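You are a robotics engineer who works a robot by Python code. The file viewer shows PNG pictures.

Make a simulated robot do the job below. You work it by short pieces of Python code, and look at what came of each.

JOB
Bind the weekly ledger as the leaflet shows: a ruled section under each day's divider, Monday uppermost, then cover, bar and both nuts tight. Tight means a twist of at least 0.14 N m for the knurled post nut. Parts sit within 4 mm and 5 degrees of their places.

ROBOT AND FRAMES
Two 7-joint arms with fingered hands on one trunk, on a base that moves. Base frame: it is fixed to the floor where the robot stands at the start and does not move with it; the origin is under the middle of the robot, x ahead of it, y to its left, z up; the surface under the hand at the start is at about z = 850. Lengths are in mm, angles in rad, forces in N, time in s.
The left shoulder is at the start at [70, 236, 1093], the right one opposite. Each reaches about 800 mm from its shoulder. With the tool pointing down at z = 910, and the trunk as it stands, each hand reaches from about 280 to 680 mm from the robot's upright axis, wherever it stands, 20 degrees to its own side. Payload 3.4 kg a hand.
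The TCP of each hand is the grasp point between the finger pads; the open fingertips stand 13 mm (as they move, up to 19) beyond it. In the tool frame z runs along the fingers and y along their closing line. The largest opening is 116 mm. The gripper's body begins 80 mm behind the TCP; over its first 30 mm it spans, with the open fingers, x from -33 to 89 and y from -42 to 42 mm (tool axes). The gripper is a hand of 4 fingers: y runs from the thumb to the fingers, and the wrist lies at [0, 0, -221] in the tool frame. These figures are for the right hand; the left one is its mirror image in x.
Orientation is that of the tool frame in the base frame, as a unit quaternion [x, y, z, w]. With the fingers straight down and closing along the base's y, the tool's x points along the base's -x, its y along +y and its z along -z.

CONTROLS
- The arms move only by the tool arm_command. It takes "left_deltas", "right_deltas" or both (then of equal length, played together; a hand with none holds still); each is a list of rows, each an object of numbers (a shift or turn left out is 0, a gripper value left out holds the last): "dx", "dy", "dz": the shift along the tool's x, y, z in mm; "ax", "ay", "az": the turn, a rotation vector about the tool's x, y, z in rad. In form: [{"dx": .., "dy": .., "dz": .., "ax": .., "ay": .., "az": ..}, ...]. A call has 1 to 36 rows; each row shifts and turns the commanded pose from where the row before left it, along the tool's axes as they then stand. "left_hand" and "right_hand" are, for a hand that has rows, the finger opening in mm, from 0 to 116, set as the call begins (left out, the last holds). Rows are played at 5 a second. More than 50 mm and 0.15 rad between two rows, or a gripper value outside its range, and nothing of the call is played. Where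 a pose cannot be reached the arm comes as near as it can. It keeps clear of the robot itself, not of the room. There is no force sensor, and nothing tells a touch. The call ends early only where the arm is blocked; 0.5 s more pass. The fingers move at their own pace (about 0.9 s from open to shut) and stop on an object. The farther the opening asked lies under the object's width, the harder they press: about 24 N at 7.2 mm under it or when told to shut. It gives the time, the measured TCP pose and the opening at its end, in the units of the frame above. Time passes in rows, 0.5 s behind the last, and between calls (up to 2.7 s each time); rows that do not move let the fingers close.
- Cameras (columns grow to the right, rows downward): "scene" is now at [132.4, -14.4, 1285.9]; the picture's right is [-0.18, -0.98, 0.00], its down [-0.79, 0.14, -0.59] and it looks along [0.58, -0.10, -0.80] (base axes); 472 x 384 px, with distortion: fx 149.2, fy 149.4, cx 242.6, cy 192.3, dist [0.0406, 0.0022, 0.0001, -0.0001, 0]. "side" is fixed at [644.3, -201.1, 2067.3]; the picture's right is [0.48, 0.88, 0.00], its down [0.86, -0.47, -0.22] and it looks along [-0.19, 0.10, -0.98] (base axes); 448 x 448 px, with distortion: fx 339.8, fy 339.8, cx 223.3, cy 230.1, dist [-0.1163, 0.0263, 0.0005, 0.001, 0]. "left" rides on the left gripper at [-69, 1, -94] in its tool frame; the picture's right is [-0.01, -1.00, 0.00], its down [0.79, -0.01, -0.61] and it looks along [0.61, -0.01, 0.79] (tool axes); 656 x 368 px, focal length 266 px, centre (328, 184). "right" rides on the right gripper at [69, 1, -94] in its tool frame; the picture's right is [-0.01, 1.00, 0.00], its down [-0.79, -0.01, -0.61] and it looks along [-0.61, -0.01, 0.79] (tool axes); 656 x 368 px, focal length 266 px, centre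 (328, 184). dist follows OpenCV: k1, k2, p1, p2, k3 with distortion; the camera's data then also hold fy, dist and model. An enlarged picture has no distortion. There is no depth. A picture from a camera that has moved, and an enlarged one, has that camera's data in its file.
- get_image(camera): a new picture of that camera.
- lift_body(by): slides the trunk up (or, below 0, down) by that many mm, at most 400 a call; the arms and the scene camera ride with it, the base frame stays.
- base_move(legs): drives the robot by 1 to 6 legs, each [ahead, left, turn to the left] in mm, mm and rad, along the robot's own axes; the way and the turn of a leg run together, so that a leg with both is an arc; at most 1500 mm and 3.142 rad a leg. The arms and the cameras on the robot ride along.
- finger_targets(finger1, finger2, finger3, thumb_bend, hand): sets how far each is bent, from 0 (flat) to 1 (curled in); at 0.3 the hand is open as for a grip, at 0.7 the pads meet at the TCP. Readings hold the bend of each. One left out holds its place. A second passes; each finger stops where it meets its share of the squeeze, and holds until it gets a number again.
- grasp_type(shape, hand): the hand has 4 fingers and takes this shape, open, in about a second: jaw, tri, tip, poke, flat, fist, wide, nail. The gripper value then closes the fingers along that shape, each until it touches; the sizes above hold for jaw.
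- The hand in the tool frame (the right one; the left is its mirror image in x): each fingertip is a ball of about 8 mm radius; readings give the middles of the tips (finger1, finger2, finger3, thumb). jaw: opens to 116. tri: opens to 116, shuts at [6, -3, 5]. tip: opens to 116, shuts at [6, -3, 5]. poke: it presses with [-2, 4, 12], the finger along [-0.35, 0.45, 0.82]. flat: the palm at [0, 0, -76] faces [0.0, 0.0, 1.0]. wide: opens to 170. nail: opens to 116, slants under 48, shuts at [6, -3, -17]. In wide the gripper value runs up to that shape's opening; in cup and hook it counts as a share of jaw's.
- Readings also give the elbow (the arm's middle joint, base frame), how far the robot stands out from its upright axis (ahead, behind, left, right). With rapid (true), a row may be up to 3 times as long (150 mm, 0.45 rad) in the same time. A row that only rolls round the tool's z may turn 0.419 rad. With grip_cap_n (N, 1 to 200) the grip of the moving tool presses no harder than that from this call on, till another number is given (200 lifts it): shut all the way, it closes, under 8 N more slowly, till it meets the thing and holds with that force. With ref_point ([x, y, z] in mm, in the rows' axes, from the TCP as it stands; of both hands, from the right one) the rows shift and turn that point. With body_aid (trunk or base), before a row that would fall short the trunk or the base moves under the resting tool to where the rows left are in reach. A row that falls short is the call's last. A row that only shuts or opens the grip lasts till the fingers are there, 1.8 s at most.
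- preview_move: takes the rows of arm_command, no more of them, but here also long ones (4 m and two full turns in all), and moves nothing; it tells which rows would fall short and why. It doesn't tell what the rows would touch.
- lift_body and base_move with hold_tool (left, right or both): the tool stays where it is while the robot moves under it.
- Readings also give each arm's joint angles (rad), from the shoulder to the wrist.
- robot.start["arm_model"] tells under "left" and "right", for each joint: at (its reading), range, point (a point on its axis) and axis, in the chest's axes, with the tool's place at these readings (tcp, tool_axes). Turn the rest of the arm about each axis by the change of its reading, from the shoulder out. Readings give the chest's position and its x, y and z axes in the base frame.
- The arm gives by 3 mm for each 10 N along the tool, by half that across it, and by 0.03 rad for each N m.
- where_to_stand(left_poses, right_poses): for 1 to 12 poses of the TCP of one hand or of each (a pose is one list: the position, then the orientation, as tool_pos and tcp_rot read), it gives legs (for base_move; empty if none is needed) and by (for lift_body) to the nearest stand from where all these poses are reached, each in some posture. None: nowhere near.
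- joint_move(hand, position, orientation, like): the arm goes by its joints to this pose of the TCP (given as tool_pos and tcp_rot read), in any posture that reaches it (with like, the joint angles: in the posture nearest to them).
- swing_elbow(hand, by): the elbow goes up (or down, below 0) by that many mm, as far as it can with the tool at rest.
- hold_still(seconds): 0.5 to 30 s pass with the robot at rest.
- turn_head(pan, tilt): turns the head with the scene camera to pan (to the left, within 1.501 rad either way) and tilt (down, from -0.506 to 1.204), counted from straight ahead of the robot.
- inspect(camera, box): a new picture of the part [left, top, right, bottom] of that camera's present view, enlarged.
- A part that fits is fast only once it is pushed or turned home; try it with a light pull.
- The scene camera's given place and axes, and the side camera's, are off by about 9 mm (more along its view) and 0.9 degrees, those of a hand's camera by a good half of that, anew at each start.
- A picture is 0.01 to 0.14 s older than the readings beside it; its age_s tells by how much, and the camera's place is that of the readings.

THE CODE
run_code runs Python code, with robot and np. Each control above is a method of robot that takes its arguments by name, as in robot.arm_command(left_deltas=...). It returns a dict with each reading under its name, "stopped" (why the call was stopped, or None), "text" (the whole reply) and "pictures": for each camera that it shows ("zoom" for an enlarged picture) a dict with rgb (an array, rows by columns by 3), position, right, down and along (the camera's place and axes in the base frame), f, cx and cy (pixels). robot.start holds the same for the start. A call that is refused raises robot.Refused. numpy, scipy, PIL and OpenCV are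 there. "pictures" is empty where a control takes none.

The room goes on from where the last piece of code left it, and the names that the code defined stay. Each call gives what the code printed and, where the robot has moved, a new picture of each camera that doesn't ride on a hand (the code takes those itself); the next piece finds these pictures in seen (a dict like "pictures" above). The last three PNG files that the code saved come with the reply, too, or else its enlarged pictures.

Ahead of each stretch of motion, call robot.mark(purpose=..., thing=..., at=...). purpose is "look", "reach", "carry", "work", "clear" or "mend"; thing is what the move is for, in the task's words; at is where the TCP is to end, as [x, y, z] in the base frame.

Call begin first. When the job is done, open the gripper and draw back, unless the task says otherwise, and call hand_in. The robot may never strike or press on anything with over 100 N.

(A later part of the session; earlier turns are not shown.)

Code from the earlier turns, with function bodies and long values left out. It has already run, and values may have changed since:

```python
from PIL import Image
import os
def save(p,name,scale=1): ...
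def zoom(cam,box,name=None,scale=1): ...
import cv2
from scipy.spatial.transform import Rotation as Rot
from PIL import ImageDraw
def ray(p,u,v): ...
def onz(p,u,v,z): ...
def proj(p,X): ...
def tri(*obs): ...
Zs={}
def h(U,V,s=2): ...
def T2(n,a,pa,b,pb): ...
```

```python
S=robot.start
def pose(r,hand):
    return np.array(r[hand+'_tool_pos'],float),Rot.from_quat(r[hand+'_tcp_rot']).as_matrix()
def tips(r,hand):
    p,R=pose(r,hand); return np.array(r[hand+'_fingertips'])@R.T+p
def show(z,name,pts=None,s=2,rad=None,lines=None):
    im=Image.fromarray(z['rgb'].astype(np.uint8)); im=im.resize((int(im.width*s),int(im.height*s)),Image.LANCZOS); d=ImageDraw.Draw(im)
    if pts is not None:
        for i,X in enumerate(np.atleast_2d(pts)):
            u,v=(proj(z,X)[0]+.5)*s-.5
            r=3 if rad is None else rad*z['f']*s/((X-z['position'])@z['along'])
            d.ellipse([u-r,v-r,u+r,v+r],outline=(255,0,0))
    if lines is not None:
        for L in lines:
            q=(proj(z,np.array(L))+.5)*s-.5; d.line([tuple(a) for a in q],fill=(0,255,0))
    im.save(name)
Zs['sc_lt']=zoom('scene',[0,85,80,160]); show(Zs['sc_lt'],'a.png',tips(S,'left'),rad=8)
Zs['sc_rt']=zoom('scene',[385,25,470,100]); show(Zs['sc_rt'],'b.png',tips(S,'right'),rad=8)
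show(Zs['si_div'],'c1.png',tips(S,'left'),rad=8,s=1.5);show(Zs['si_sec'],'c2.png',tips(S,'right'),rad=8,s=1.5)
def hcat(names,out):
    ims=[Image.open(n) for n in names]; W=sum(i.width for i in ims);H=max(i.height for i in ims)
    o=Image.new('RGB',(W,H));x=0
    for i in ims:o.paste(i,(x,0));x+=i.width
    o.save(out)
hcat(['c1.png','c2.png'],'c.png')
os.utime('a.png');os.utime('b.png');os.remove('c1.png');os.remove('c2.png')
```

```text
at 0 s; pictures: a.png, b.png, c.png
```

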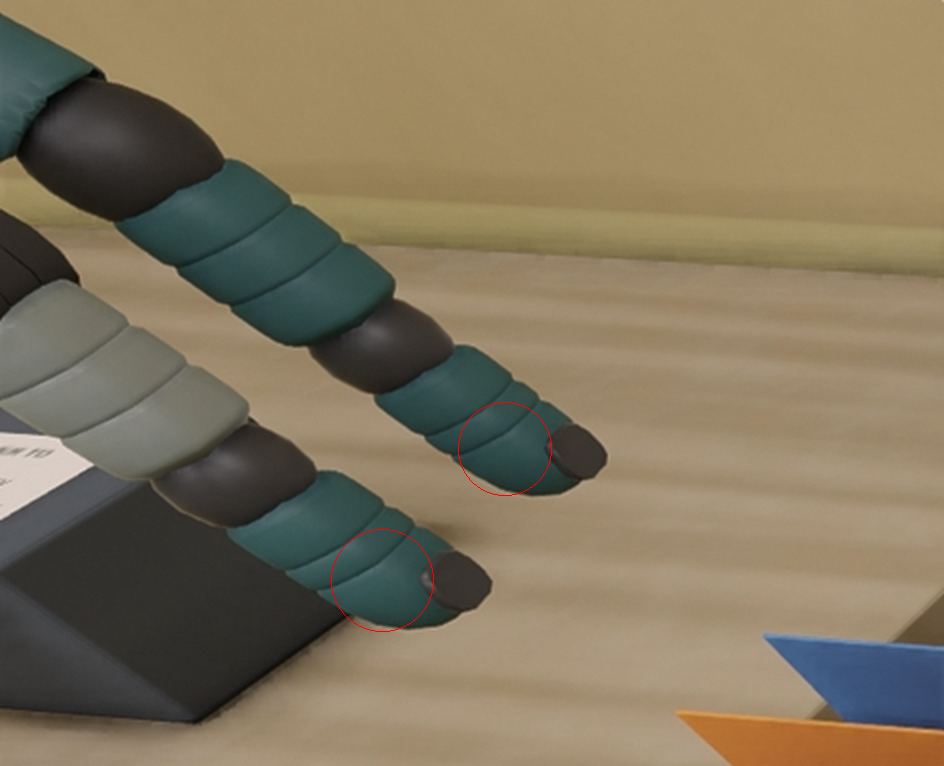

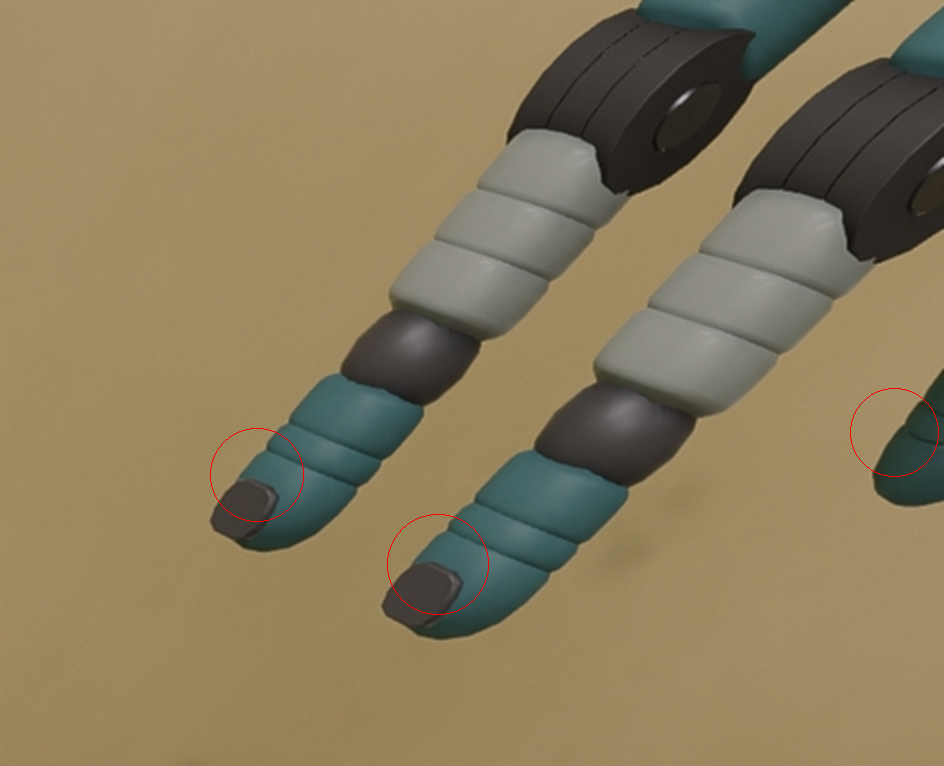

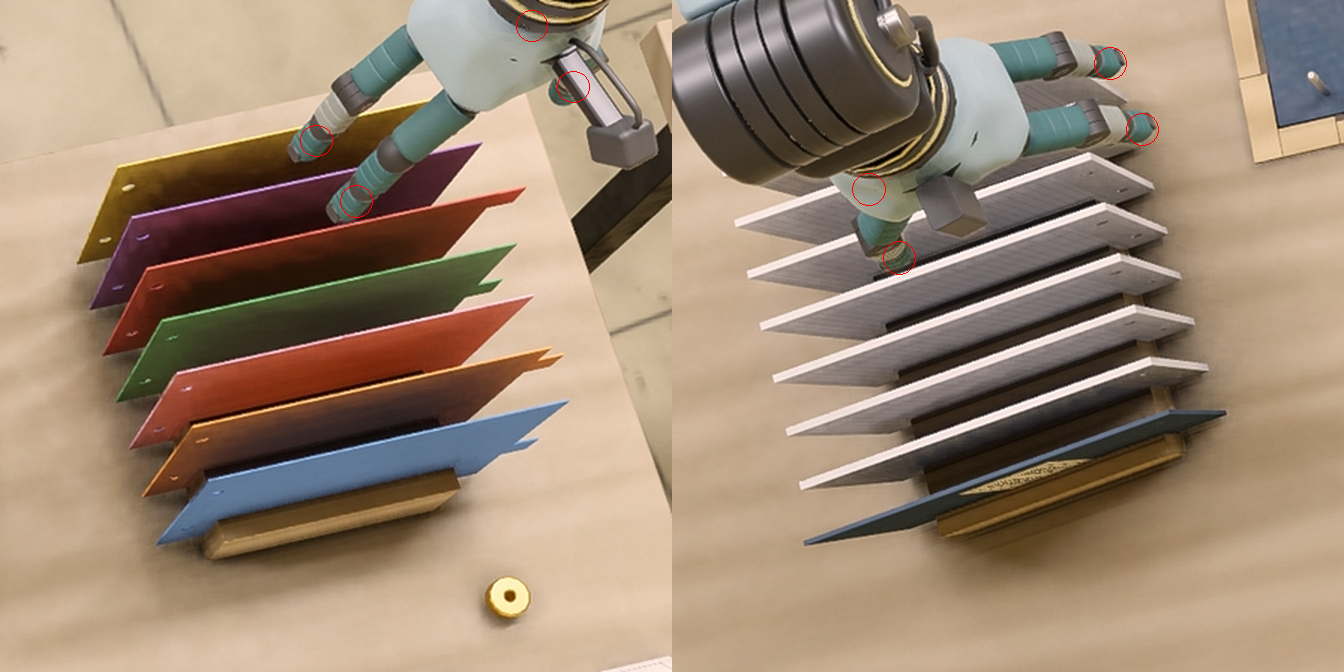

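```python
from scipy.optimize import least_squares
CAMS=['scene','side','left','right']
CE={c:np.zeros(6) for c in CAMS}   # camera errors in the camera's own axes: t(mm), r(rad)
def camof(k): return {'sc':'scene','si':'side','l':'left','r':'right'}[k.split('_')[0]]
def corr(p,cam,e=None):
    e=CE[cam] if e is None else e
    R=np.stack([p['right'],p['down'],p['along']],1); u,_,vt=np.linalg.svd(R); R=u@vt
    R2=R@Rot.from_rotvec(e[3:]).as_matrix()
    q=dict(p); q['position']=np.array(p['position'])+R@e[:3]; q['right'],q['down'],q['along']=R2.T
    return q
def C(k): return corr(Zs[k],camof(k))
OBS=[]  # (picture key, point name, u, v, sigma px)
KNOWN={} # name: (X, sigma mm)
def ob(k,n,U,V,s=2,sig=0.6): OBS.append((k,n,*h(U,V,s),sig))
for n,a,b,c in [('FL',(261,128),(667,657),(887,374)),('FR',(569,154),(298,738),(200,141)),('NR',(679,635),(205,247),None),('NL',(267,586),(561,172),None),
  ('tipL',(365,84),(554,607),(958,293)),('tipR',(547,100),(352,653),(538,147)),('oFL',(221,95),(727,694),(907,502)),('oFR',(602,126),(258,799),(57,228)),('oNR',(750,707),(149,214),None),('oNL',(212,641),(598,117),None)]:
    ob('sc_base',n,*a);ob('si_base',n,*b)
    if c: ob('r_base',n,*c,sig=1)
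DV=['yel','pur','red','grn','pnk','org','blu']
for n,a,b,c in zip(DV,[(536,496),(585,425),(630,360),(669,303),(705,253),(738,206),(768,165)],[(157,222),(176,288),(195,357),(215,426),(235,496),(255,567),(274,638)],[(869,677),(929,576),(1000,466),(1083,338),(1183,186),None,None]):
    ob('sc_div',n+'_th',*a);ob('si_div',n+'_th',*b)
    if c: ob('l_div',n+'_th',*c,sig=1)
for n,a,b in zip(DV,[(725,634),(755,575),(781,521),(805,471),(828,426),(848,383),(867,344)],[(103,351),(119,412),(137,473),(155,536),(173,598),(190,661),(209,725)]):
    ob('sc_div',n+'_bh',*a,sig=1);ob('si_div',n+'_bh',*b,sig=1)
for n,a,b,c in zip(DV,[(33,445),(109,379),(145,319),(237,268),(291,220),(342,176),(388,137)],[None,(643,190),(701,250),(689,325),(711,394),(733,464),(759,534)],[(99,482),(108,353),(39,181),(129,28),None,None,None]):
    ob('sc_div',n+'_tt',*a,sig=1)
    if b: ob('si_div',n+'_tt',*b)
    if c: ob('l_div',n+'_tt',*c,sig=1)
SN=['cov','s7','s6','s5','s4','s3']
for n,a,b,c in zip(SN,[(224,101),(252,148),(284,189),(316,233),(353,281),(394,333)],[(665,548),(638,481),(618,411),(597,342),(577,274),(556,207)],[(920,694),(923,600),(938,506),(955,400),(974,278),(996,135)]):
    ob('sc_sec',n+'_th',*a,sig=1);ob('si_sec',n+'_th',*b,sig=1);ob('r_sec',n+'_th',*c,sig=1)
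for n,a,b,c in zip(SN,[(654,99),(683,147),(732,187),(785,230),(843,278),(908,330)],[(177,724),(171,648),(154,576),(136,505),(119,435),(102,366)],[None,(209,505),(176,399),(137,277),(92,135),None]):
    ob('sc_sec',n+'_tt',*a,sig=1);ob('si_sec',n+'_tt',*b,sig=1)
    if c: ob('r_sec',n+'_tt',*c,sig=1)
for n,a,b in [('cov',(89,326),(739,550)),('s7',(111,364),(715,490)),('s6',(131,404),(696,428)),('s5',(152,445),(678,368)),('s4',(175,490),(660,307)),('s3',(198,539),(642,247))]:
    ob('sc_sec',n+'_bh',*a,sig=1);ob('si_sec',n+'_bh',*b,sig=1)
tl,tr=tips(S,'left'),tips(S,'right')
for i in range(4): KNOWN['lt%d'%i]=(tl[i],1.0);KNOWN['rt%d'%i]=(tr[i],1.0)
ob('sc_lt','lt2',405,575,sig=3);ob('sc_lt','lt3',527,444,sig=3)
ob('sc_rt','rt1',283,500,sig=3);ob('sc_rt','rt0',455,585,sig=3);ob('sc_rt','rt2',925,460,sig=5)
ob('si_div','lt2',305,145,1.5,2);ob('si_div','lt3',345,206,1.5,2)
ob('si_sec','rt0',436,64,1.5,2);ob('si_sec','rt1',467,131,1.5,2);ob('si_sec','rt2',225,258,1.5,2)
PT={}
def BA(extra=None,verbose=True):
    names=sorted({o[1] for o in OBS})
    for n in names:
        if n not in PT:
            PT[n]=KNOWN[n][0].copy() if n in KNOWN else tri(*[(C(o[0]),o[2],o[3]) for o in OBS if o[1]==n])[0]
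    keys=sorted({o[0] for o in OBS})
    grp={k:[o for o in OBS if o[0]==k] for k in keys}
    idx={n:i for i,n in enumerate(names)}
    def res(x):
        E={c:x[6*i:6*i+6]*[1,1,1,1e-3,1e-3,1e-3] for i,c in enumerate(CAMS)}; P=x[24:].reshape(-1,3); r=[]
        for k in keys:
            g=grp[k]; q=proj(corr(Zs[k],camof(k),E[camof(k)]),P[[idx[o[1]] for o in g]])
            r.append(((q-np.array([o[2:4] for o in g]))/np.array([o[4] for o in g])[:,None]).ravel())
        for i,c in enumerate(CAMS):
            s=1 if i<2 else .55
            r.append(x[6*i:6*i+6]/(s*np.array([5,5,8,9,9,9.])))
        for n in names:
            if n in KNOWN: r.append((P[idx[n]]-KNOWN[n][0])/KNOWN[n][1])
        if extra: r.append(np.array(extra({n:P[idx[n]] for n in names})))
        return np.concatenate(r)
    x0=np.concatenate([CE[c]*[1,1,1,1e3,1e3,1e3] for c in CAMS]+[PT[n] for n in names])
    s=least_squares(res,x0,loss='soft_l1',f_scale=2)
    for i,c in enumerate(CAMS): CE[c]=s.x[6*i:6*i+6]*[1,1,1,1e-3,1e-3,1e-3]
    for n in names: PT[n]=s.x[24:].reshape(-1,3)[idx[n]].copy()
    cov=np.linalg.inv(s.jac.T@s.jac); sd=np.sqrt(np.diag(cov))
    if verbose:
        print('rms',np.sqrt(np.mean(s.fun**2)))
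        for i,c in enumerate(CAMS): print(c,s.x[6*i:6*i+6],sd[6*i:6*i+6])
    return {n:sd[24:].reshape(-1,3)[idx[n]] for n in names}
def ex(P):
    r=[]
    r+=[(P[n][2]-P['FL'][2])/.3 for n in ['FR','NR','NL']]+[(P[n][2]-P['oFL'][2])/.3 for n in ['oFR','oNR','oNL']]+[(P['tipL'][2]-P['tipR'][2])/.1]
    r+=[(P[n+'_th'][2]-P['yel_th'][2])/.3 for n in DV[1:]]+[(P[n+'_tt'][2]-P['yel_th'][2])/.3 for n in DV]
    r+=[(P[n+'_th'][2]-P['s7_th'][2])/.3 for n in SN[2:]]+[(P[n+'_tt'][2]-P['s7_th'][2])/.3 for n in SN[1:]]
    r+=[(P['yel_th'][2]-P['s7_th'][2])/.5]
    return r
sd=BA(ex)
for n in sorted(PT): print(n,PT[n],sd[n])
D=lambda a,b:np.linalg.norm(PT[a]-PT[b])
print(D('tipL','tipR'),D('FL','FR'),D('FL','NL'),D('s5_th','s5_tt'),D('s5_th','s5_bh'),D('grn_th','grn_tt'),D('grn_th','grn_bh'),D('cov_th','cov_tt'),D('yel_th','blu_th')/6,D('s3_th','s7_th')/4)
```

```text
rms 0.460331262956533
scene [ 2.5   1.05  1.53 11.28 -8.96 -8.81] [1.04 0.92 0.74 2.16 1.39 1.5 ]
side [ 2.19  2.4  -4.58  3.55  1.43 -0.21] [2.36 2.3  2.04 2.22 2.07 1.8 ]
left [ -3.5    2.1  -12.64   0.36  -6.27   3.92] [1.75 1.37 1.08 4.23 4.86 2.89]
right [-1.75 -1.36  4.57  1.56 -0.81 -8.3 ] [1.2  1.18 0.93 3.16 2.22 2.12]
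FL [ 407.38 -167.54  853.93] [0.98 0.82 1.32]
FR [ 365.41 -315.76  854.06] [1.01 0.96 1.33]
NL [ 199.22 -108.89  853.86] [1.   0.96 1.35]
NR [ 157.1  -257.06  853.97] [1.09 1.12 1.35]
blu_bh [508.37 164.78 859.44] [1.38 1.32 2.31]
blu_th [ 506.62  163.32 1006.8 ] [1.07 0.97 0.91]
blu_tt [ 565.61  366.14 1006.68] [1.34 1.34 0.92]
cov_bh [ 521.48 -430.56  859.21] [1.44 1.48 2.13]
cov_th [ 521.05 -429.88 1011.85] [1.18 1.14 1.26]
cov_tt [ 487.27 -643.59 1012.55] [1.42 1.78 1.4 ]
grn_bh [416.31 190.76 859.46] [1.32 1.37 2.3 ]
grn_th [ 415.36  190.44 1006.84] [0.99 0.98 0.9 ]
grn_tt [ 472.78  392.28 1006.69] [1.24 1.33 0.92]
lt2 [ 397.52  258.51 1130.17] [0.85 0.86 0.77]
lt3 [ 435.04  258.91 1130.06] [0.86 0.85 0.79]
oFL [ 432.64 -153.    852.53] [1.   0.8  1.34]
oFR [ 379.97 -341.4   852.68] [1.04 1.   1.34]
oNL [184.42 -83.33 852.49] [1.   0.97 1.37]
oNR [ 131.53 -271.36  852.49] [1.14 1.17 1.36]
org_bh [477.44 173.06 859.96] [1.36 1.33 2.3 ]
org_th [ 476.61  172.47 1006.84] [1.05 0.98 0.91]
org_tt [ 534.43  374.09 1006.73] [1.32 1.35 0.92]
pnk_bh [446.89 182.15 859.  ] [1.34 1.35 2.3 ]
pnk_th [ 446.07  181.37 1006.84] [0.99 0.96 0.9 ]
pnk_tt [ 503.68  383.42 1006.7 ] [1.31 1.36 0.92]
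pur_bh [354.12 207.97 859.56] [1.29 1.44 2.35]
pur_th [ 353.82  208.18 1006.71] [0.98 1.04 0.9 ]
pur_tt [ 411.3   409.55 1006.7 ] [1.23 1.38 0.91]
red_bh [385.02 199.4  859.69] [1.3  1.4  2.32]
red_th [ 384.72  199.17 1006.77] [0.98 1.01 0.9 ]
red_tt [ 446.49  416.05 1006.63] [1.26 1.39 0.92]
rt0 [ 372.01 -346.92 1183.81] [0.8  0.85 0.72]
rt1 [ 409.74 -347.61 1184.29] [0.83 0.84 0.74]
rt2 [ 410.16 -479.44 1183.54] [0.85 0.88 0.82]
s3_bh [ 361.76 -408.    857.71] [1.3  1.5  2.05]
s3_th [ 361.99 -408.25 1006.38] [0.98 1.07 0.92]
s3_tt [ 329.08 -615.75 1006.41] [1.31 1.64 0.92]
s4_bh [ 393.68 -413.26  858.25] [1.32 1.48 2.05]
s4_th [ 393.84 -413.15 1006.36] [1.   1.07 0.92]
s4_tt [ 360.94 -620.87 1006.39] [1.23 1.55 0.92]
s5_bh [ 425.79 -418.57  857.83] [1.35 1.48 2.06]
s5_th [ 425.49 -418.15 1006.35] [1.04 1.08 0.92]
s5_tt [ 392.68 -625.91 1006.41] [1.25 1.56 0.92]
s6_bh [ 457.12 -423.59  857.55] [1.37 1.48 2.08]
s6_th [ 457.05 -423.31 1006.38] [1.08 1.09 0.92]
s6_tt [ 424.31 -630.84 1006.41] [1.28 1.57 0.92]
s7_bh [ 489.31 -428.46  857.91] [1.4  1.49 2.11]
s7_th [ 488.95 -428.41 1006.4 ] [1.13 1.11 0.88]
s7_tt [ 455.93 -636.04 1006.39] [1.32 1.59 0.92]
tipL [ 381.83 -198.32  918.45] [0.89 0.81 1.13]
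tipR [ 360.16 -275.63  918.45] [0.91 0.88 1.13]
yel_bh [323.31 217.49 859.34] [1.28 1.49 2.4 ]
yel_th [ 323.    216.68 1006.74] [0.98 1.08 0.87]
yel_tt [ 379.86  418.45 1006.71] [1.28 1.44 0.91]
80.28735049651662 154.04223385350542 216.267060561089 210.33274489754191 148.52817752587015 209.85112675234615 147.38022129809335 216.36228365858815 31.86838874026171 32.137949900352424
at 0 s; pictures: none, as the robot has not moved
```

```python
AM=S['arm_model']
def fk(hand,q,chest=None,allp=False):
    m=AM[hand]; R=np.eye(3); t=np.zeros(3); pts=[]
    for i in range(7):
        a=np.array(m['axis'][i]);a=a/np.linalg.norm(a); p=np.array(m['point'][i]); pts.append(R@p+t)
        Ri=Rot.from_rotvec(a*(q[i]-m['at'][i])).as_matrix()
        t=R@(p-Ri@p)+t; R=R@Ri
    P=R@np.array(m['tcp'])+t; RR=R@np.array(m['tool_axes']).T
    cp,cR=chest if chest is not None else CHEST
    P=cR@P+cp;RR=cR@RR
    if allp: return P,RR,np.array(pts)@cR.T+cp
    return P,RR
def chest_of(r): return np.array(r['chest position'],float),np.array(r['chest axes'],float).T
CHEST=chest_of(S)
for hd in ['left','right']:
    P,R,pp=fk(hd,S[hd+'_joint angles'],allp=True); print(P,pose(S,hd)[0],pp[3],S[hd+'_elbow'])
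def iks(hand,P,R,chest=None,n=30,seed=0):
    rng=np.random.default_rng(seed); lo,hi=np.array(AM[hand]['range']).T; out=[]
    for k in range(n):
        q0=rng.uniform(lo+.1,hi-.1)
        def f(q):
            p,r=fk(hand,q,chest); return np.r_[(p-P)/100,Rot.from_matrix(r@R.T).as_rotvec()]
        s=least_squares(f,q0,bounds=(lo,hi),max_nfev=60)
        if s.cost<1e-6: out.append(s.x)
    return out
up=np.array([0,0,1.])
def unit(v): v=np.array(v,float); return v/np.linalg.norm(v)
ex_=unit((PT['FL']-PT['NL']+PT['FR']-PT['NR'])*[1,1,0]); ey_=np.cross(up,ex_); BO=(PT['tipL']+PT['tipR'])/2
print(ex_,np.degrees(np.arctan2(ex_[1],ex_[0])),BO,[(PT[n]-BO)@ex_ for n in ['FL','FR','NL']],[(PT[n]-BO)@ey_ for n in ['FL','FR','NL']])
def Ryz(y,z): y=unit(y);z=unit(z); return np.stack([np.cross(y,z),y,z],1)
for hd,sg in [('right',-1),('left',1)]:
    P=BO-93*ex_+sg*62*ey_+[0,0,5];R=Ryz(up,-sg*ey_)
    print(hd,P,'wrist',P-221*R[:,2])
    sol=iks(hd,P,R); sol.sort(key=lambda q:fk(hd,q,allp=True)[2][3][2])
    for q in sol: print(q,fk(hd,q,allp=True)[2][3])
sd_=corr(S['pictures']['side'],'side')
print('nut1',onz(C('si_div'),*h(679,795),862),'nut2',onz(C('si_bar'),*h(115,513),862),'bar',onz(C('si_bar'),*h(449,419),875),onz(C('si_bar'),*h(709,396),875))
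```

```text
[ 413.16  323.38 1135.23] [ 415.8  324.5 1134.6] [ 141.8   432.75 1271.56] [142.1, 432.8, 1269.0]
[ 389.27 -414.11 1190.14] [ 391.2 -413.  1189.6] [  98.5  -385.12 1323.43] [98.1, -385.6, 1322.8]
[ 0.96 -0.27  0.  ] -15.736634201277035 [ 371.   -236.98  918.45] [np.float64(16.186437110567553), np.float64(15.990722568332854), np.float64(-200.08061119355824)] [np.float64(76.69693121227301), np.float64(-77.34512383402436), np.float64(76.69764068334015)]
right [ 264.67 -271.43  923.45] wrist [ 204.73 -484.15  923.45]
[-0.33  0.07  0.92  2.14  2.1  -2.01 -1.13] [  -1.64 -279.47  831.7 ]
[-0.45  0.17  0.86  2.14  2.16 -1.89 -1.21] [ -28.51 -303.71  845.94]
[-0.55  0.26  0.83  2.14  2.22 -1.79 -1.28] [ -48.59 -326.23  862.45]
[-0.69  0.39  0.79  2.14 -0.82  1.66  1.75] [ -71.16 -358.49  891.78]
[-1.01  0.67  0.77  2.14 -0.58  1.43  1.48] [ -90.23 -421.16  968.03]
[-1.14  0.76  0.79  2.14 -0.48  1.37  1.37] [ -87.66 -440.36  998.02]
[ 1.74  2.22 -2.26  2.14  2.86 -1.28 -1.99] [ -71.7  -468.26 1051.43]
[ 1.27  2.06 -1.99  2.14 -0.02  1.24  0.88] [ -33.88 -490.34 1113.22]
[ 2.12  0.47  2.37  2.14  1.01  1.94 -0.25] [ 281.95 -377.85 1198.29]
[ 2.14  0.49  2.37  2.14 -2.15 -1.91  2.91] [ 276.52 -383.1  1201.85]
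[-0.09  2.1  -1.05  2.14  0.52  1.39  0.31] [  95.43 -485.46 1208.03]
[2.97 1.02 2.14 2.14 0.55 1.41 0.27] [ 107.04 -482.11 1212.12]
[-0.87  2.54 -0.77  2.14 -2.22 -1.8   2.99] [ 247.02 -408.51 1215.69]
[-0.86  2.53 -0.77  2.14 -2.23 -1.79  3.  ] [ 244.33 -410.61 1216.58]
[2.59 0.84 2.32 2.14 0.74 1.57 0.06] [ 174.17 -454.7  1225.26]
left [ 298.3  -152.08  923.45] wrist [358.24  60.64 923.45]
[ 0.45  0.37 -0.96  1.93  1.9  -0.82 -1.19] [199.16 314.   863.76]
[ 0.71  0.5  -1.23  1.93  2.23 -0.61 -1.37] [242.25 342.4  907.52]
[ 1.04  0.55 -1.57  1.93  2.82 -0.45 -1.8 ] [284.27 353.43 967.31]
[ 1.35  0.5  -1.89  1.93 -2.75 -0.46 -2.37] [ 314.94  343.56 1029.31]
[ 1.38  0.49 -1.93  1.93 -2.68 -0.47 -2.42] [ 317.47  341.43 1035.78]
[ 1.66  0.35 -2.22  1.93  0.99  0.65  0.35] [ 335.3   309.06 1099.16]
nut1 [642.78 339.06 862.  ] nut2 [883.03  -7.58 862.  ] bar [906.02  93.41 875.  ] [938.31 166.22 875.  ]
at 0 s; pictures: none, as the robot has not moved
```

```python
from scipy.spatial.transform import Slerp
ST={'r':S}
def upd(r):
    global CHEST
    if 'right_tool_pos' in r and 'left_tool_pos' in r: ST['r']=r; CHEST=chest_of(r)
    else:
        d=dict(ST['r']); d.update({k:v for k,v in r.items() if k!='pictures'}); ST['r']=d; CHEST=chest_of(d)
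    return r
def cur(hand): return pose(ST['r'],hand)
def rv(A,B): return Rot.from_matrix(A.T@B).as_rotvec()
def dense(wps,blend=30,vmax=45,wmax=.135):
    # wps: list of (P,R[,speed factor]) ; returns densely sampled smooth path with its 'time' in rows
    Ps=[wps[0][0]];Rs=[wps[0][1]];T=[0.]
    for a,b in zip(wps[:-1],wps[1:]):
        k=b[2] if len(b)>2 else 1.
        w=rv(a[1],b[1]); dur=max(np.linalg.norm(b[0]-a[0])/vmax,np.linalg.norm(w)/wmax)/k
        if dur<1e-4: continue
        n=max(2,int(dur*20))
        for s in np.linspace(0,1,n+1)[1:]:
            Ps.append(a[0]+(b[0]-a[0])*s);Rs.append(a[1]@Rot.from_rotvec(w*s).as_matrix());T.append(T[-1]+dur/n)
    return np.array(Ps),Rot.from_matrix(np.array(Rs)),np.array(T)
def path(wps,smooth=1.5,vmax=45,wmax=.135,nrows=None):
    # box-filtered in time: eases in and out and rounds the corners
    Ps,Rs,T=dense(wps,vmax=vmax,wmax=wmax)
    if len(T)<2: return [(wps[-1][0],wps[-1][1])]
    tot=T[-1]+smooth; n=nrows or max(1,int(np.ceil(tot-1e-6))); sl=Slerp(T,Rs); out=[]
    for t in np.linspace(0,tot,n+1)[1:]:
        ts=np.clip(t-np.linspace(0,smooth,15),0,T[-1])
        out.append((np.stack([np.interp(ts,T,Ps[:,i]) for i in range(3)],1).mean(0),sl(ts).mean().as_matrix()))
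    return out
def rows_of(start,seq):
    rows=[];P,R=start
    for Q,Rq in seq:
        d=R.T@(Q-P);w=rv(R,Rq); rows.append(dict(zip(['dx','dy','dz','ax','ay','az'],[float(x) for x in np.r_[d,w]])));P,R=Q,Rq
    return rows
def plan(hand,wps,**k):
    s=cur(hand); return rows_of(s,path([s]+list(wps),**k))
def report(r,hand,tgt=None):
    P,R=pose(r,hand); s='%s t=%.1f P=%s open=%.1f q=%s elbow=%s chest=%s'%(hand,r['time_s'],P,r[hand+'_opening'],np.array(r[hand+'_joint angles']),np.array(r[hand+'_elbow']),np.array(r['chest position']))
    if tgt is not None: s+=' err=%s %s mrad'%(P-tgt[0],Rot.from_matrix(R@tgt[1].T).as_rotvec()*1e3)
    if r['stopped']: s+=' STOPPED: '+str(r['stopped'])
    print(s)
def go(hand,wps,grip=None,cap=None,hold=0,quiet=False,**k):
    rows=plan(hand,wps,**k)+[{'dx':0.}]*hold
    for i in range(0,len(rows),36):
        a={hand+'_deltas':rows[i:i+36]}
        if grip is not None: a[hand+'_hand']=float(grip)
        if cap is not None: a['grip_cap_n']=cap
        r=upd(robot.arm_command(**a))
        if r['stopped']: break
    if not quiet or r['stopped']: report(r,hand,wps[-1])
    return r
def prev(hand,wps,**k):
    rows=plan(hand,wps,**k); print(len(rows),'rows:',robot.preview_move(**{hand+'_deltas':rows[:36]})['text'])
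def mark(p,t,at): robot.mark(purpose=p,thing=t,at=[round(float(x),1) for x in at])
# racks
secs=['s3','s4','s5','s6','s7']
uR=unit(np.mean([PT[n+'_th']-PT[n+'_tt'] for n in secs],0)*[1,1,0]); nR=np.cross(uR,up)   # uR: toward holes; nR: away from robot
midR=np.mean([(PT[n+'_th']+PT[n+'_tt'])/2 for n in secs],0)
SEC={i:midR+nR*32*(i-5) for i in range(1,8)}
print(uR,nR,SEC[1])
RgR=Ryz(-nR,-up)
W=[(SEC[1]+[0,0,36],RgR)]
prev('right',W)
mark('reach','ruled section',SEC[1]-[0,0,12])
r=go('right',W,grip=16)
print(r['text']); print(r['pictures'].keys())
Zs['r_1']=robot.get_image(camera='right')['pictures']['right']; save(Zs['r_1'],'a.png',2)
```

```text
[ 0.16  0.99 -0.  ] [ 0.99 -0.16  0.  ] [ 282.6  -502.05 1006.39]
12 rows: every row is in reach
right fingertips at the last pose, as now bent (base frame): [[213.0, -511.0, 1037.0], [219.0, -473.0, 1037.0], [349.0, -494.0, 1037.0], [343.0, -531.0, 1037.0]]
right t=3.8 P=[ 281.1 -504.  1042.3] open=17.1 q=[ 0.82  2.17 -0.6   1.91 -1.08  1.72  0.13] elbow=[ -16.1 -471.5 1207.2] chest=[   1.5    0.3 1093.9] err=[-1.5  -1.95 -0.09] [ 5.64 -0.44 -4.31] mrad
time_s: 3.8
left_tool_pos: [416.0, 324.1, 1134.3]
left_tcp_rot: [0.0, 1.0, -0.001, -0.001]
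left_opening: 115.8
left_shape: jaw
left_bend: [0.3, 0.3, 0.3, 0.3]
left_fingertips: [[-19.4, 65.6, 4.7], [19.2, 66.2, 5.2], [18.3, -65.7, 4.8], [-19.1, -65.4, 5.1]]
left_joint angles: [-0.267, 2.274, 0.663, 1.613, -0.862, 1.792, -1.115]
left_elbow: [142.3, 431.6, 1270.6]
right_tool_pos: [281.1, -504.0, 1042.3]
right_tcp_rot: [-0.648, 0.762, 0.002, 0.002]
right_opening: 17.1
right_shape: jaw
right_bend: [0.65, 0.65, 0.65, 0.64]
right_fingertips: [[19.3, 16.2, 4.2], [-19.4, 15.8, 4.1], [-18.9, -15.7, 3.9], [18.6, -15.8, 5.4]]
right_joint angles: [0.824, 2.171, -0.599, 1.911, -1.084, 1.716, 0.134]
right_elbow: [-16.1, -471.5, 1207.2]
right joints allow a turn about the tool's z of: [3.142, -3.142]
trunk travel left (down, up): [-600.0, 340.0]
robot x, y, heading: [1.5, 0.7, -0.001]
stands out: [511.0, 263.0, 508.0, 600.0]
chest position: [1.5, 0.3, 1093.9]
chest axes: [[1.0, 0.0, -0.0013], [0.0, 1.0, 0.0005], [0.0013, -0.0005, 1.0]]
head pan, tilt: [-0.176, 0.932]
dict_keys([])
at 4 s; pictures: scene, side, a.png
```

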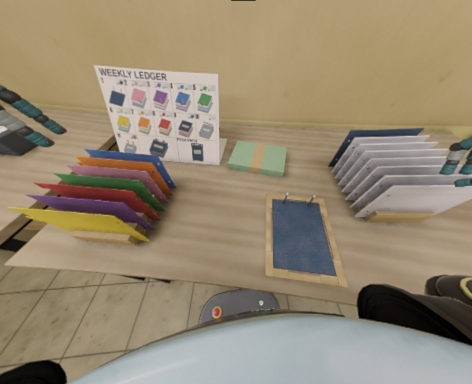

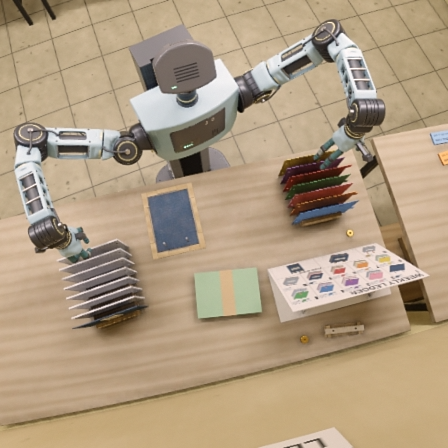

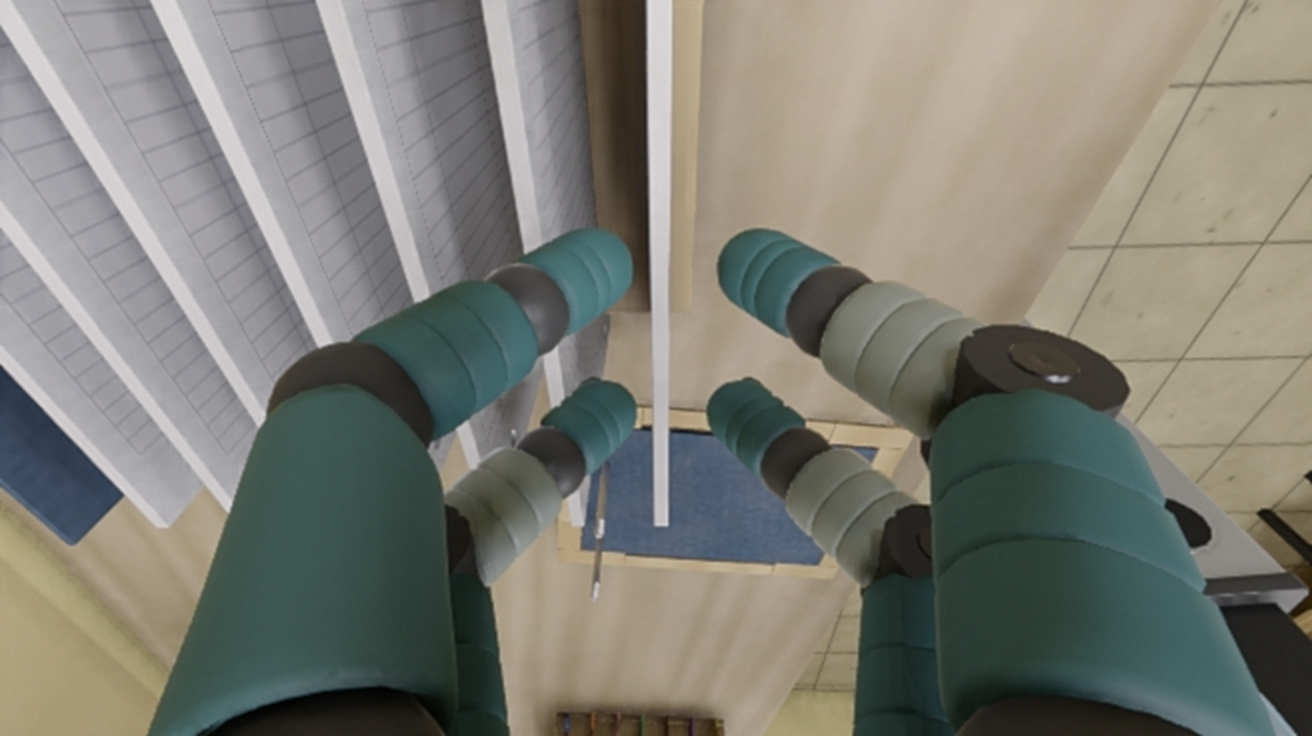

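```python
def onplane(p,u,v,P0,n):
    o,d=ray(p,u,v); return o+d*((P0-o)@n)/(d@n)
def intool(hand,X,r=None):
    P,R=pose(r or ST['r'],hand); return (np.array(X)-P)@R
P,R=cur('right'); c=C('r_1')
for n,q in [('tipF',(760,272)),('tipF inner',(718,270)),('dipF',(828,312)),('dipF out',(862,275)),('dipF in',(795,345)),('mid out',(975,318)),('pipF',(1025,400)),('tipT',(590,272)),('tipT inner',(633,270)),('dipT',(528,310)),('pipT',(350,405))]:
    print(n,intool('right',onplane(c,*h(*q),P+19*R[:,0],R[:,0])))
for q in [(646,5),(672,5),(654,525),(668,525),(483,5),(507,5),(570,525),(584,525)]:
    X=onz(c,*h(*q),1006.4); print(q,X,intool('right',X),(X-SEC[1])@nR,(X-SEC[1])@uR)
print(intool('right',c['position']))
show(c,'a.png',tips(ST['r'],'right'),rad=8)
Zs['sc_f']=zoom('scene',[395,125,472,200]); show(C('sc_f'),'b.png',tips(ST['r'],'right'),rad=8)
```

```text
tipF [19.   17.01  3.31]
tipF inner [19.    8.96  4.12]
dipF [ 19.    26.41 -11.51]
dipF out [19.   36.35  2.16]
dipF in [ 19.    18.76 -21.46]
mid out [ 19.    50.63 -13.33]
pipF [ 19.    47.47 -34.48]
tipT [ 19.   -15.86   3.15]
tipT inner [19.   -7.58  4.04]
dipT [ 19.   -25.04 -11.1 ]
pipT [ 19.   -44.15 -35.97]
(646, 5) [ 276.61 -563.9  1006.4 ] [60.05 -5.21 35.56] 3.7558527328096565 -62.03043976089993
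(672, 5) [ 271.6  -563.09 1006.4 ] [60.05 -0.14 35.56] -1.3161997125191796 -62.00920495705676
(654, 525) [ 302.14 -400.45 1006.4 ] [-105.38   -4.14   36.49] 3.404434708941377 103.40880370846459
(668, 525) [ 296.81 -399.61 1006.4 ] [-105.35    1.25   36.49] -1.9843784537475126 103.39852640245084
(483, 5) [ 308.04 -569.02 1006.4 ] [ 60.05 -37.05  35.55] 35.59696213088596 -62.1637466853655
(507, 5) [ 303.41 -568.26 1006.4 ] [ 60.05 -32.36  35.55] 30.90401250066714 -62.14409904451062
(570, 525) [ 334.13 -405.45 1006.4 ] [-105.59  -36.52   36.48] 35.782301184943876 103.47055334271627
(584, 525) [ 328.79 -404.61 1006.4 ] [-105.55  -31.12   36.48] 30.380628064892676 103.46025151076091
[ 66.25  -2.52 -89.82]
at 4 s; pictures: a.png, b.png
```

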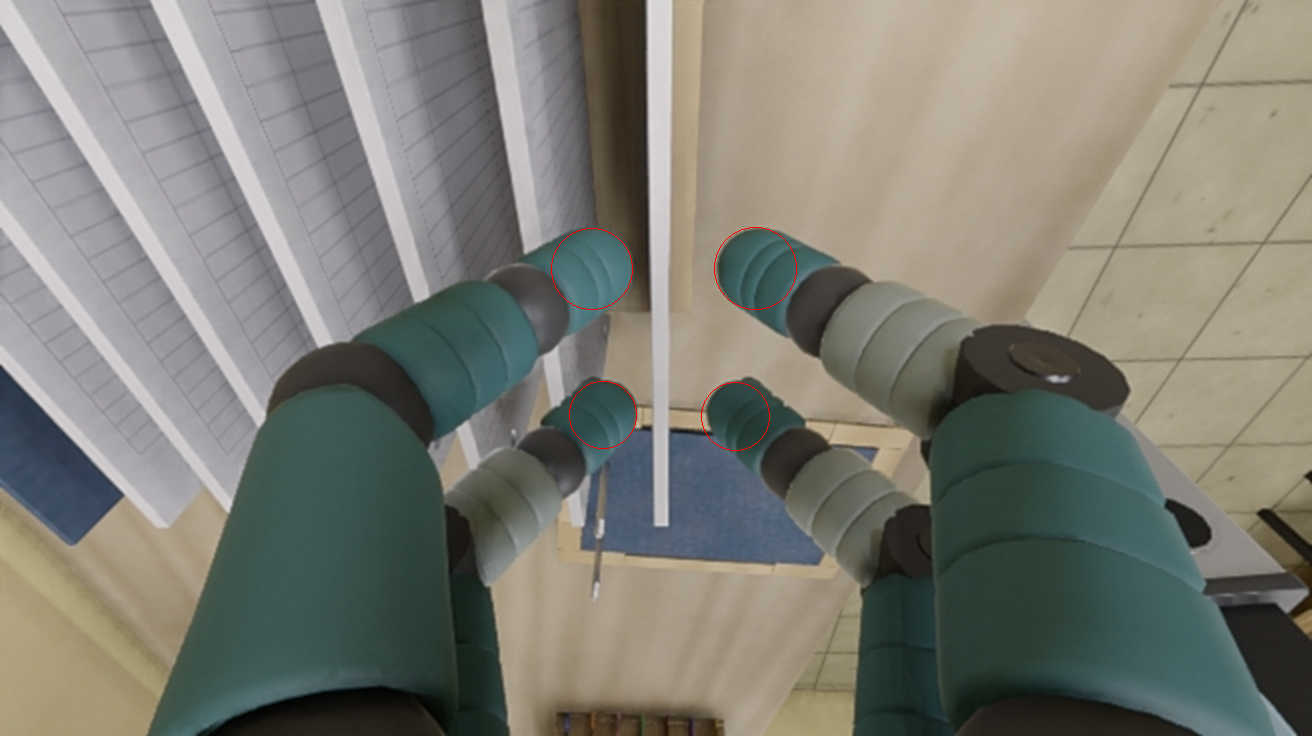

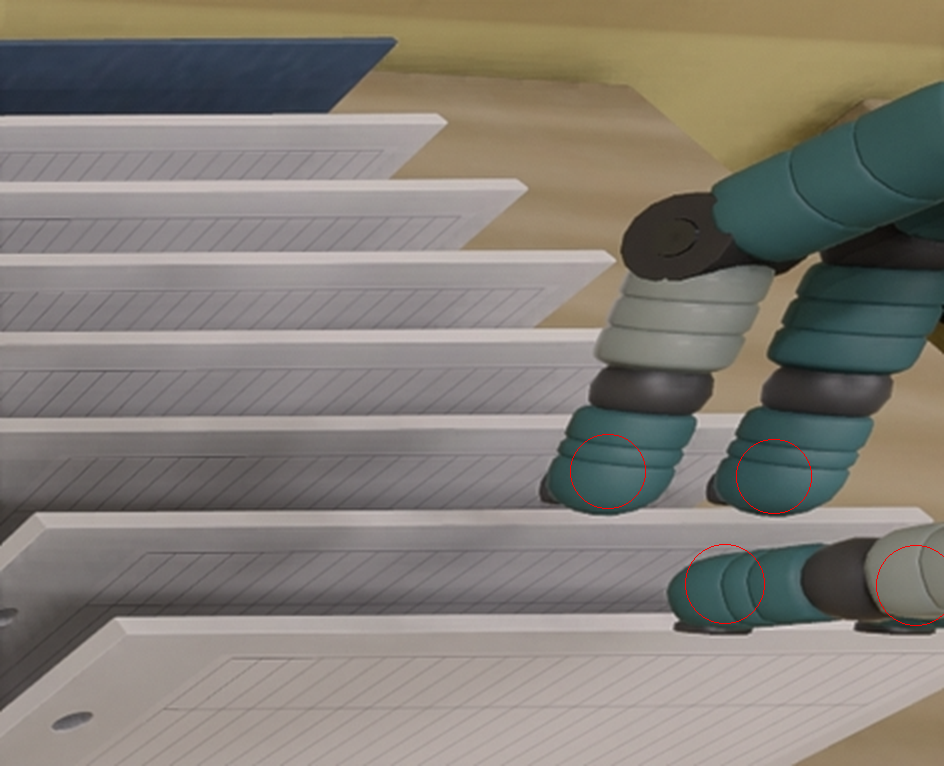

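```python
mark('reach','ruled section',SEC[1]-[0,0,12])
r=upd(robot.finger_targets(finger1=0.76,finger2=0.76,finger3=0.54,thumb_bend=0.54,hand='right'))
print(r['right_bend'],r['right_fingertips'],r['right_opening'],r['right_shape']); report(r,'right')
Zs['r_2']=robot.get_image(camera='right')['pictures']['right']; show(C('r_2'),'a.png',tips(ST['r'],'right'),rad=8)
c=C('sc_f')
pts=[onplane(c,*h(*q),SEC[1]-2.5*nR,nR) for q in [(52,726),(92,715),(72,721),(122,634)]]
for X in pts: print((X-SEC[1])@uR,X[2])
```

```text
[0.76, 0.76, 0.54, 0.54] [[18.7, -0.7, -1.8], [-18.7, -1.1, -1.6], [-19.4, -31.0, 4.6], [18.3, -31.1, 5.2]] 15.3 fingers
right t=4.6 P=[ 280.8 -504.1 1042.4] open=15.3 q=[ 0.83  2.17 -0.6   1.91 -1.08  1.72  0.13] elbow=[ -16.1 -471.5 1207.2] chest=[   1.5    0.3 1093.9]
95.06874210617342 969.9780134472446
88.7456152894852 974.4112951590637
91.73711312536471 971.9976529882804
105.60265009775357 1005.4114853022586
at 5 s; pictures: scene, side, a.png
```

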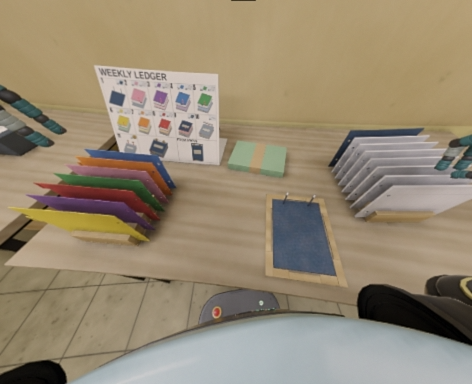

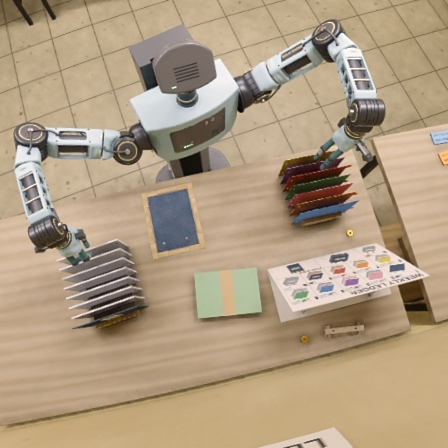

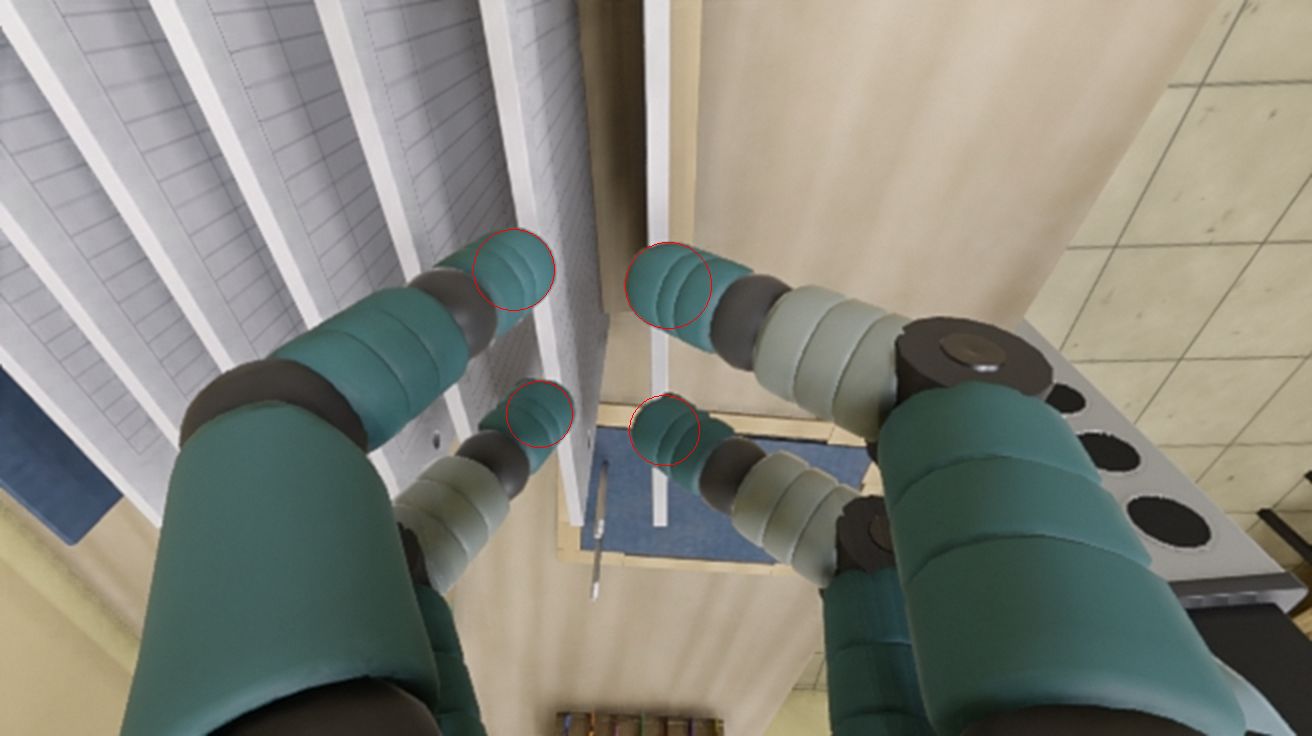

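```python
def Gframe(alpha,gy,gz):
    a=np.radians(alpha); return np.array([0,gy,gz]),np.array([[1,0,0],[0,np.cos(a),np.sin(a)],[0,-np.sin(a),np.cos(a)]])
def tool_from(PG,RG,G):
    R=RG@G[1].T; return PG-R@G[0],R
GR=Gframe(18.6,-11.3,2.0)
print(GR[1][:,1],GR[1][:,2])
r=upd(robot.finger_targets(finger1=0.745,finger2=0.745,finger3=0.58,thumb_bend=0.58,hand='right'))
print(r['right_bend'],r['right_fingertips'],r['right_opening'])
print((np.array(r['right_fingertips'])-GR[0])@GR[1])
W=[tool_from(SEC[1]+.9*nR+[0,0,16],RgR,GR)]
r=go('right',W)
Zs['r_3']=robot.get_image(camera='right')['pictures']['right']
show(C('r_3'),'a.png',tips(ST['r'],'right'),rad=8,lines=[[SEC[1]+.9*nR+s*2.5*nR+t*uR for t in (-60,105)] for s in (-1,1)])
print((tips(ST['r'],'right')-SEC[1])@nR,tips(ST['r'],'right')[:,2])
```

```text
[ 0.    0.95 -0.32] [0.   0.32 0.95]
[0.74, 0.74, 0.57, 0.57] [[19.1, 1.4, -0.1], [-18.9, 1.0, 0.8], [-18.8, -26.6, 5.4], [18.5, -27.3, 5.4]] 13.8
[[ 19.1   12.71   2.06]
 [-18.9   12.04   2.79]
 [-18.8  -15.59  -1.66]
 [ 18.5  -16.25  -1.88]]
right t=6.9 P=[ 273.3 -498.1 1021.2] open=13.9 q=[ 1.19  2.39 -0.93  2.2  -1.15  1.38  0.08] elbow=[ -94.1 -440.2 1177. ] chest=[  -0.3   -0.2 1094.5] err=[1.02 2.32 0.52] [ 0.38 -1.5   5.13] mrad
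[-11.06 -10.59  17.03  17.88] [1020.83 1020.13 1024.62 1024.82]
at 7 s; pictures: scene, side, a.png
```

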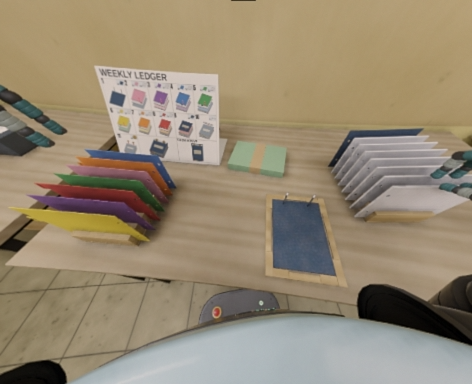

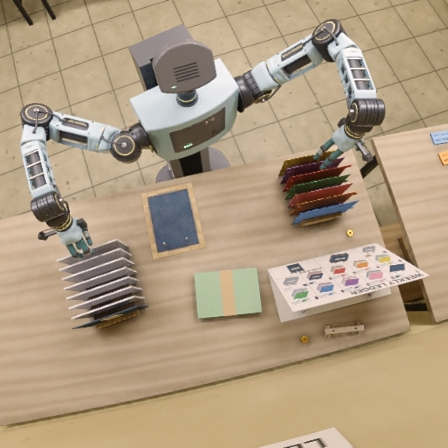

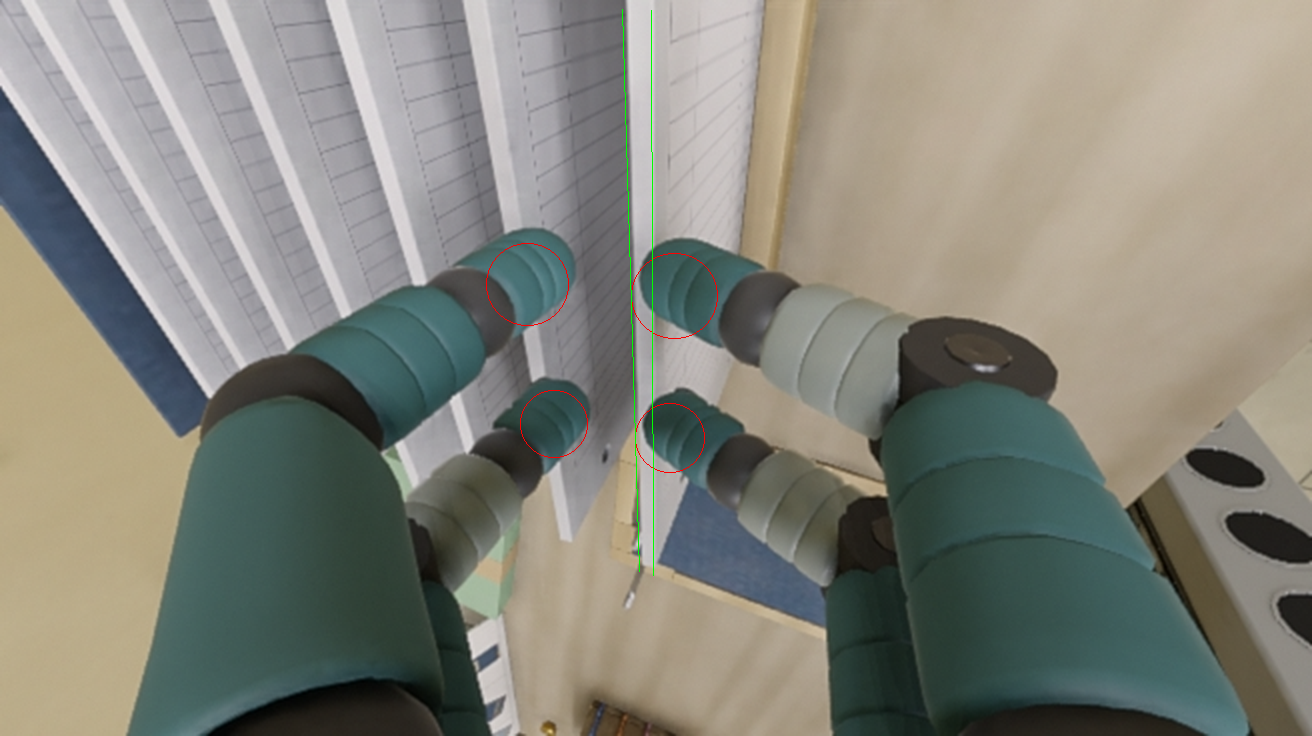

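```python
print(ST['r']['text'])
for k in range(3):
    g=robot.get_image(camera='right'); p=g['pictures']['right']; print([k for k in g.keys()][:8],p['position'],intool('right',p['position']),cur('right')[1].T@p['along'],p['age_s'])
p=Zs['r_3'];print(p['position'],intool('right',p['position']))
g=robot.get_image(camera='left'); p=g['pictures']['left']; print(p['position'],intool('left',p['position']))
print(seen['scene']['position'],seen['scene']['along'],S['pictures']['scene']['position'],S['pictures']['scene']['along'])
print(robot.preview_move(right_deltas=[{'dx':0}])['text'])
print(tips(ST['r'],'right'))
```

```text
time_s: 6.9
left_tool_pos: [414.9, 323.7, 1135.3]
left_tcp_rot: [0.0, 1.0, -0.001, -0.002]
left_opening: 115.8
left_shape: jaw
left_bend: [0.3, 0.3, 0.3, 0.3]
left_fingertips: [[-19.4, 65.6, 4.7], [19.2, 66.2, 5.2], [18.3, -65.7, 4.8], [-19.1, -65.4, 5.1]]
left_joint angles: [-0.267, 2.274, 0.663, 1.614, -0.862, 1.791, -1.114]
left_elbow: [139.7, 434.1, 1272.7]
right_tool_pos: [273.3, -498.1, 1021.2]
right_tcp_rot: [-0.643, 0.749, -0.123, 0.106]
right_opening: 13.9
right_shape: fingers
right_bend: [0.74, 0.74, 0.57, 0.57]
right_fingertips: [[19.1, 1.4, -0.1], [-18.9, 1.0, 0.8], [-18.8, -26.6, 5.4], [18.5, -27.3, 5.4]]
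right_joint angles: [1.194, 2.389, -0.925, 2.197, -1.15, 1.379, 0.08]
right_elbow: [-94.1, -440.2, 1177.0]
right joints allow a turn about the tool's z of: [2.967, -3.142]
trunk travel left (down, up): [-600.0, 340.0]
robot x, y, heading: [1.5, 0.7, -0.001]
stands out: [511.0, 263.0, 508.0, 589.0]
chest position: [-0.3, -0.2, 1094.5]
chest axes: [[1.0, 0.0, -0.001], [0.0, 1.0, 0.0005], [0.001, -0.0005, 1.0]]
head pan, tilt: [-0.176, 0.932]
['stopped', 'text', 'taken', 'pictures'] [ 233.3 -563.1 1107.9] [ 70.25   0.35 -91.69] [-0.61 -0.    0.79] 0.045
['stopped', 'text', 'taken', 'pictures'] [ 233.3 -563.1 1107.9] [ 70.25   0.35 -91.69] [-0.61 -0.    0.79] 0.045
['stopped', 'text', 'taken', 'pictures'] [ 233.3 -563.1 1107.9] [ 70.25   0.35 -91.69] [-0.61 -0.    0.79] 0.045
[ 233.3 -563.1 1107.9] [ 70.25   0.35 -91.69]
[ 483.6  322.1 1227.1] [-68.33  -1.78 -92.07]
[ 131.3  -15.  1287.1] [ 0.59 -0.1  -0.8 ] [ 132.4  -14.4 1285.9] [ 0.58 -0.1  -0.8 ]
every row is in reach
right fingertips at the last pose, as now bent (base frame): [[269.0, -517.0, 1020.0], [275.0, -480.0, 1020.0], [302.0, -484.0, 1024.0], [297.0, -522.0, 1024.0]]
[[ 269.07 -516.77 1020.83]
 [ 275.48 -479.31 1020.13]
 [ 302.76 -483.59 1024.62]
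 [ 297.77 -520.56 1024.82]]
at 7 s; pictures: scene, side
```

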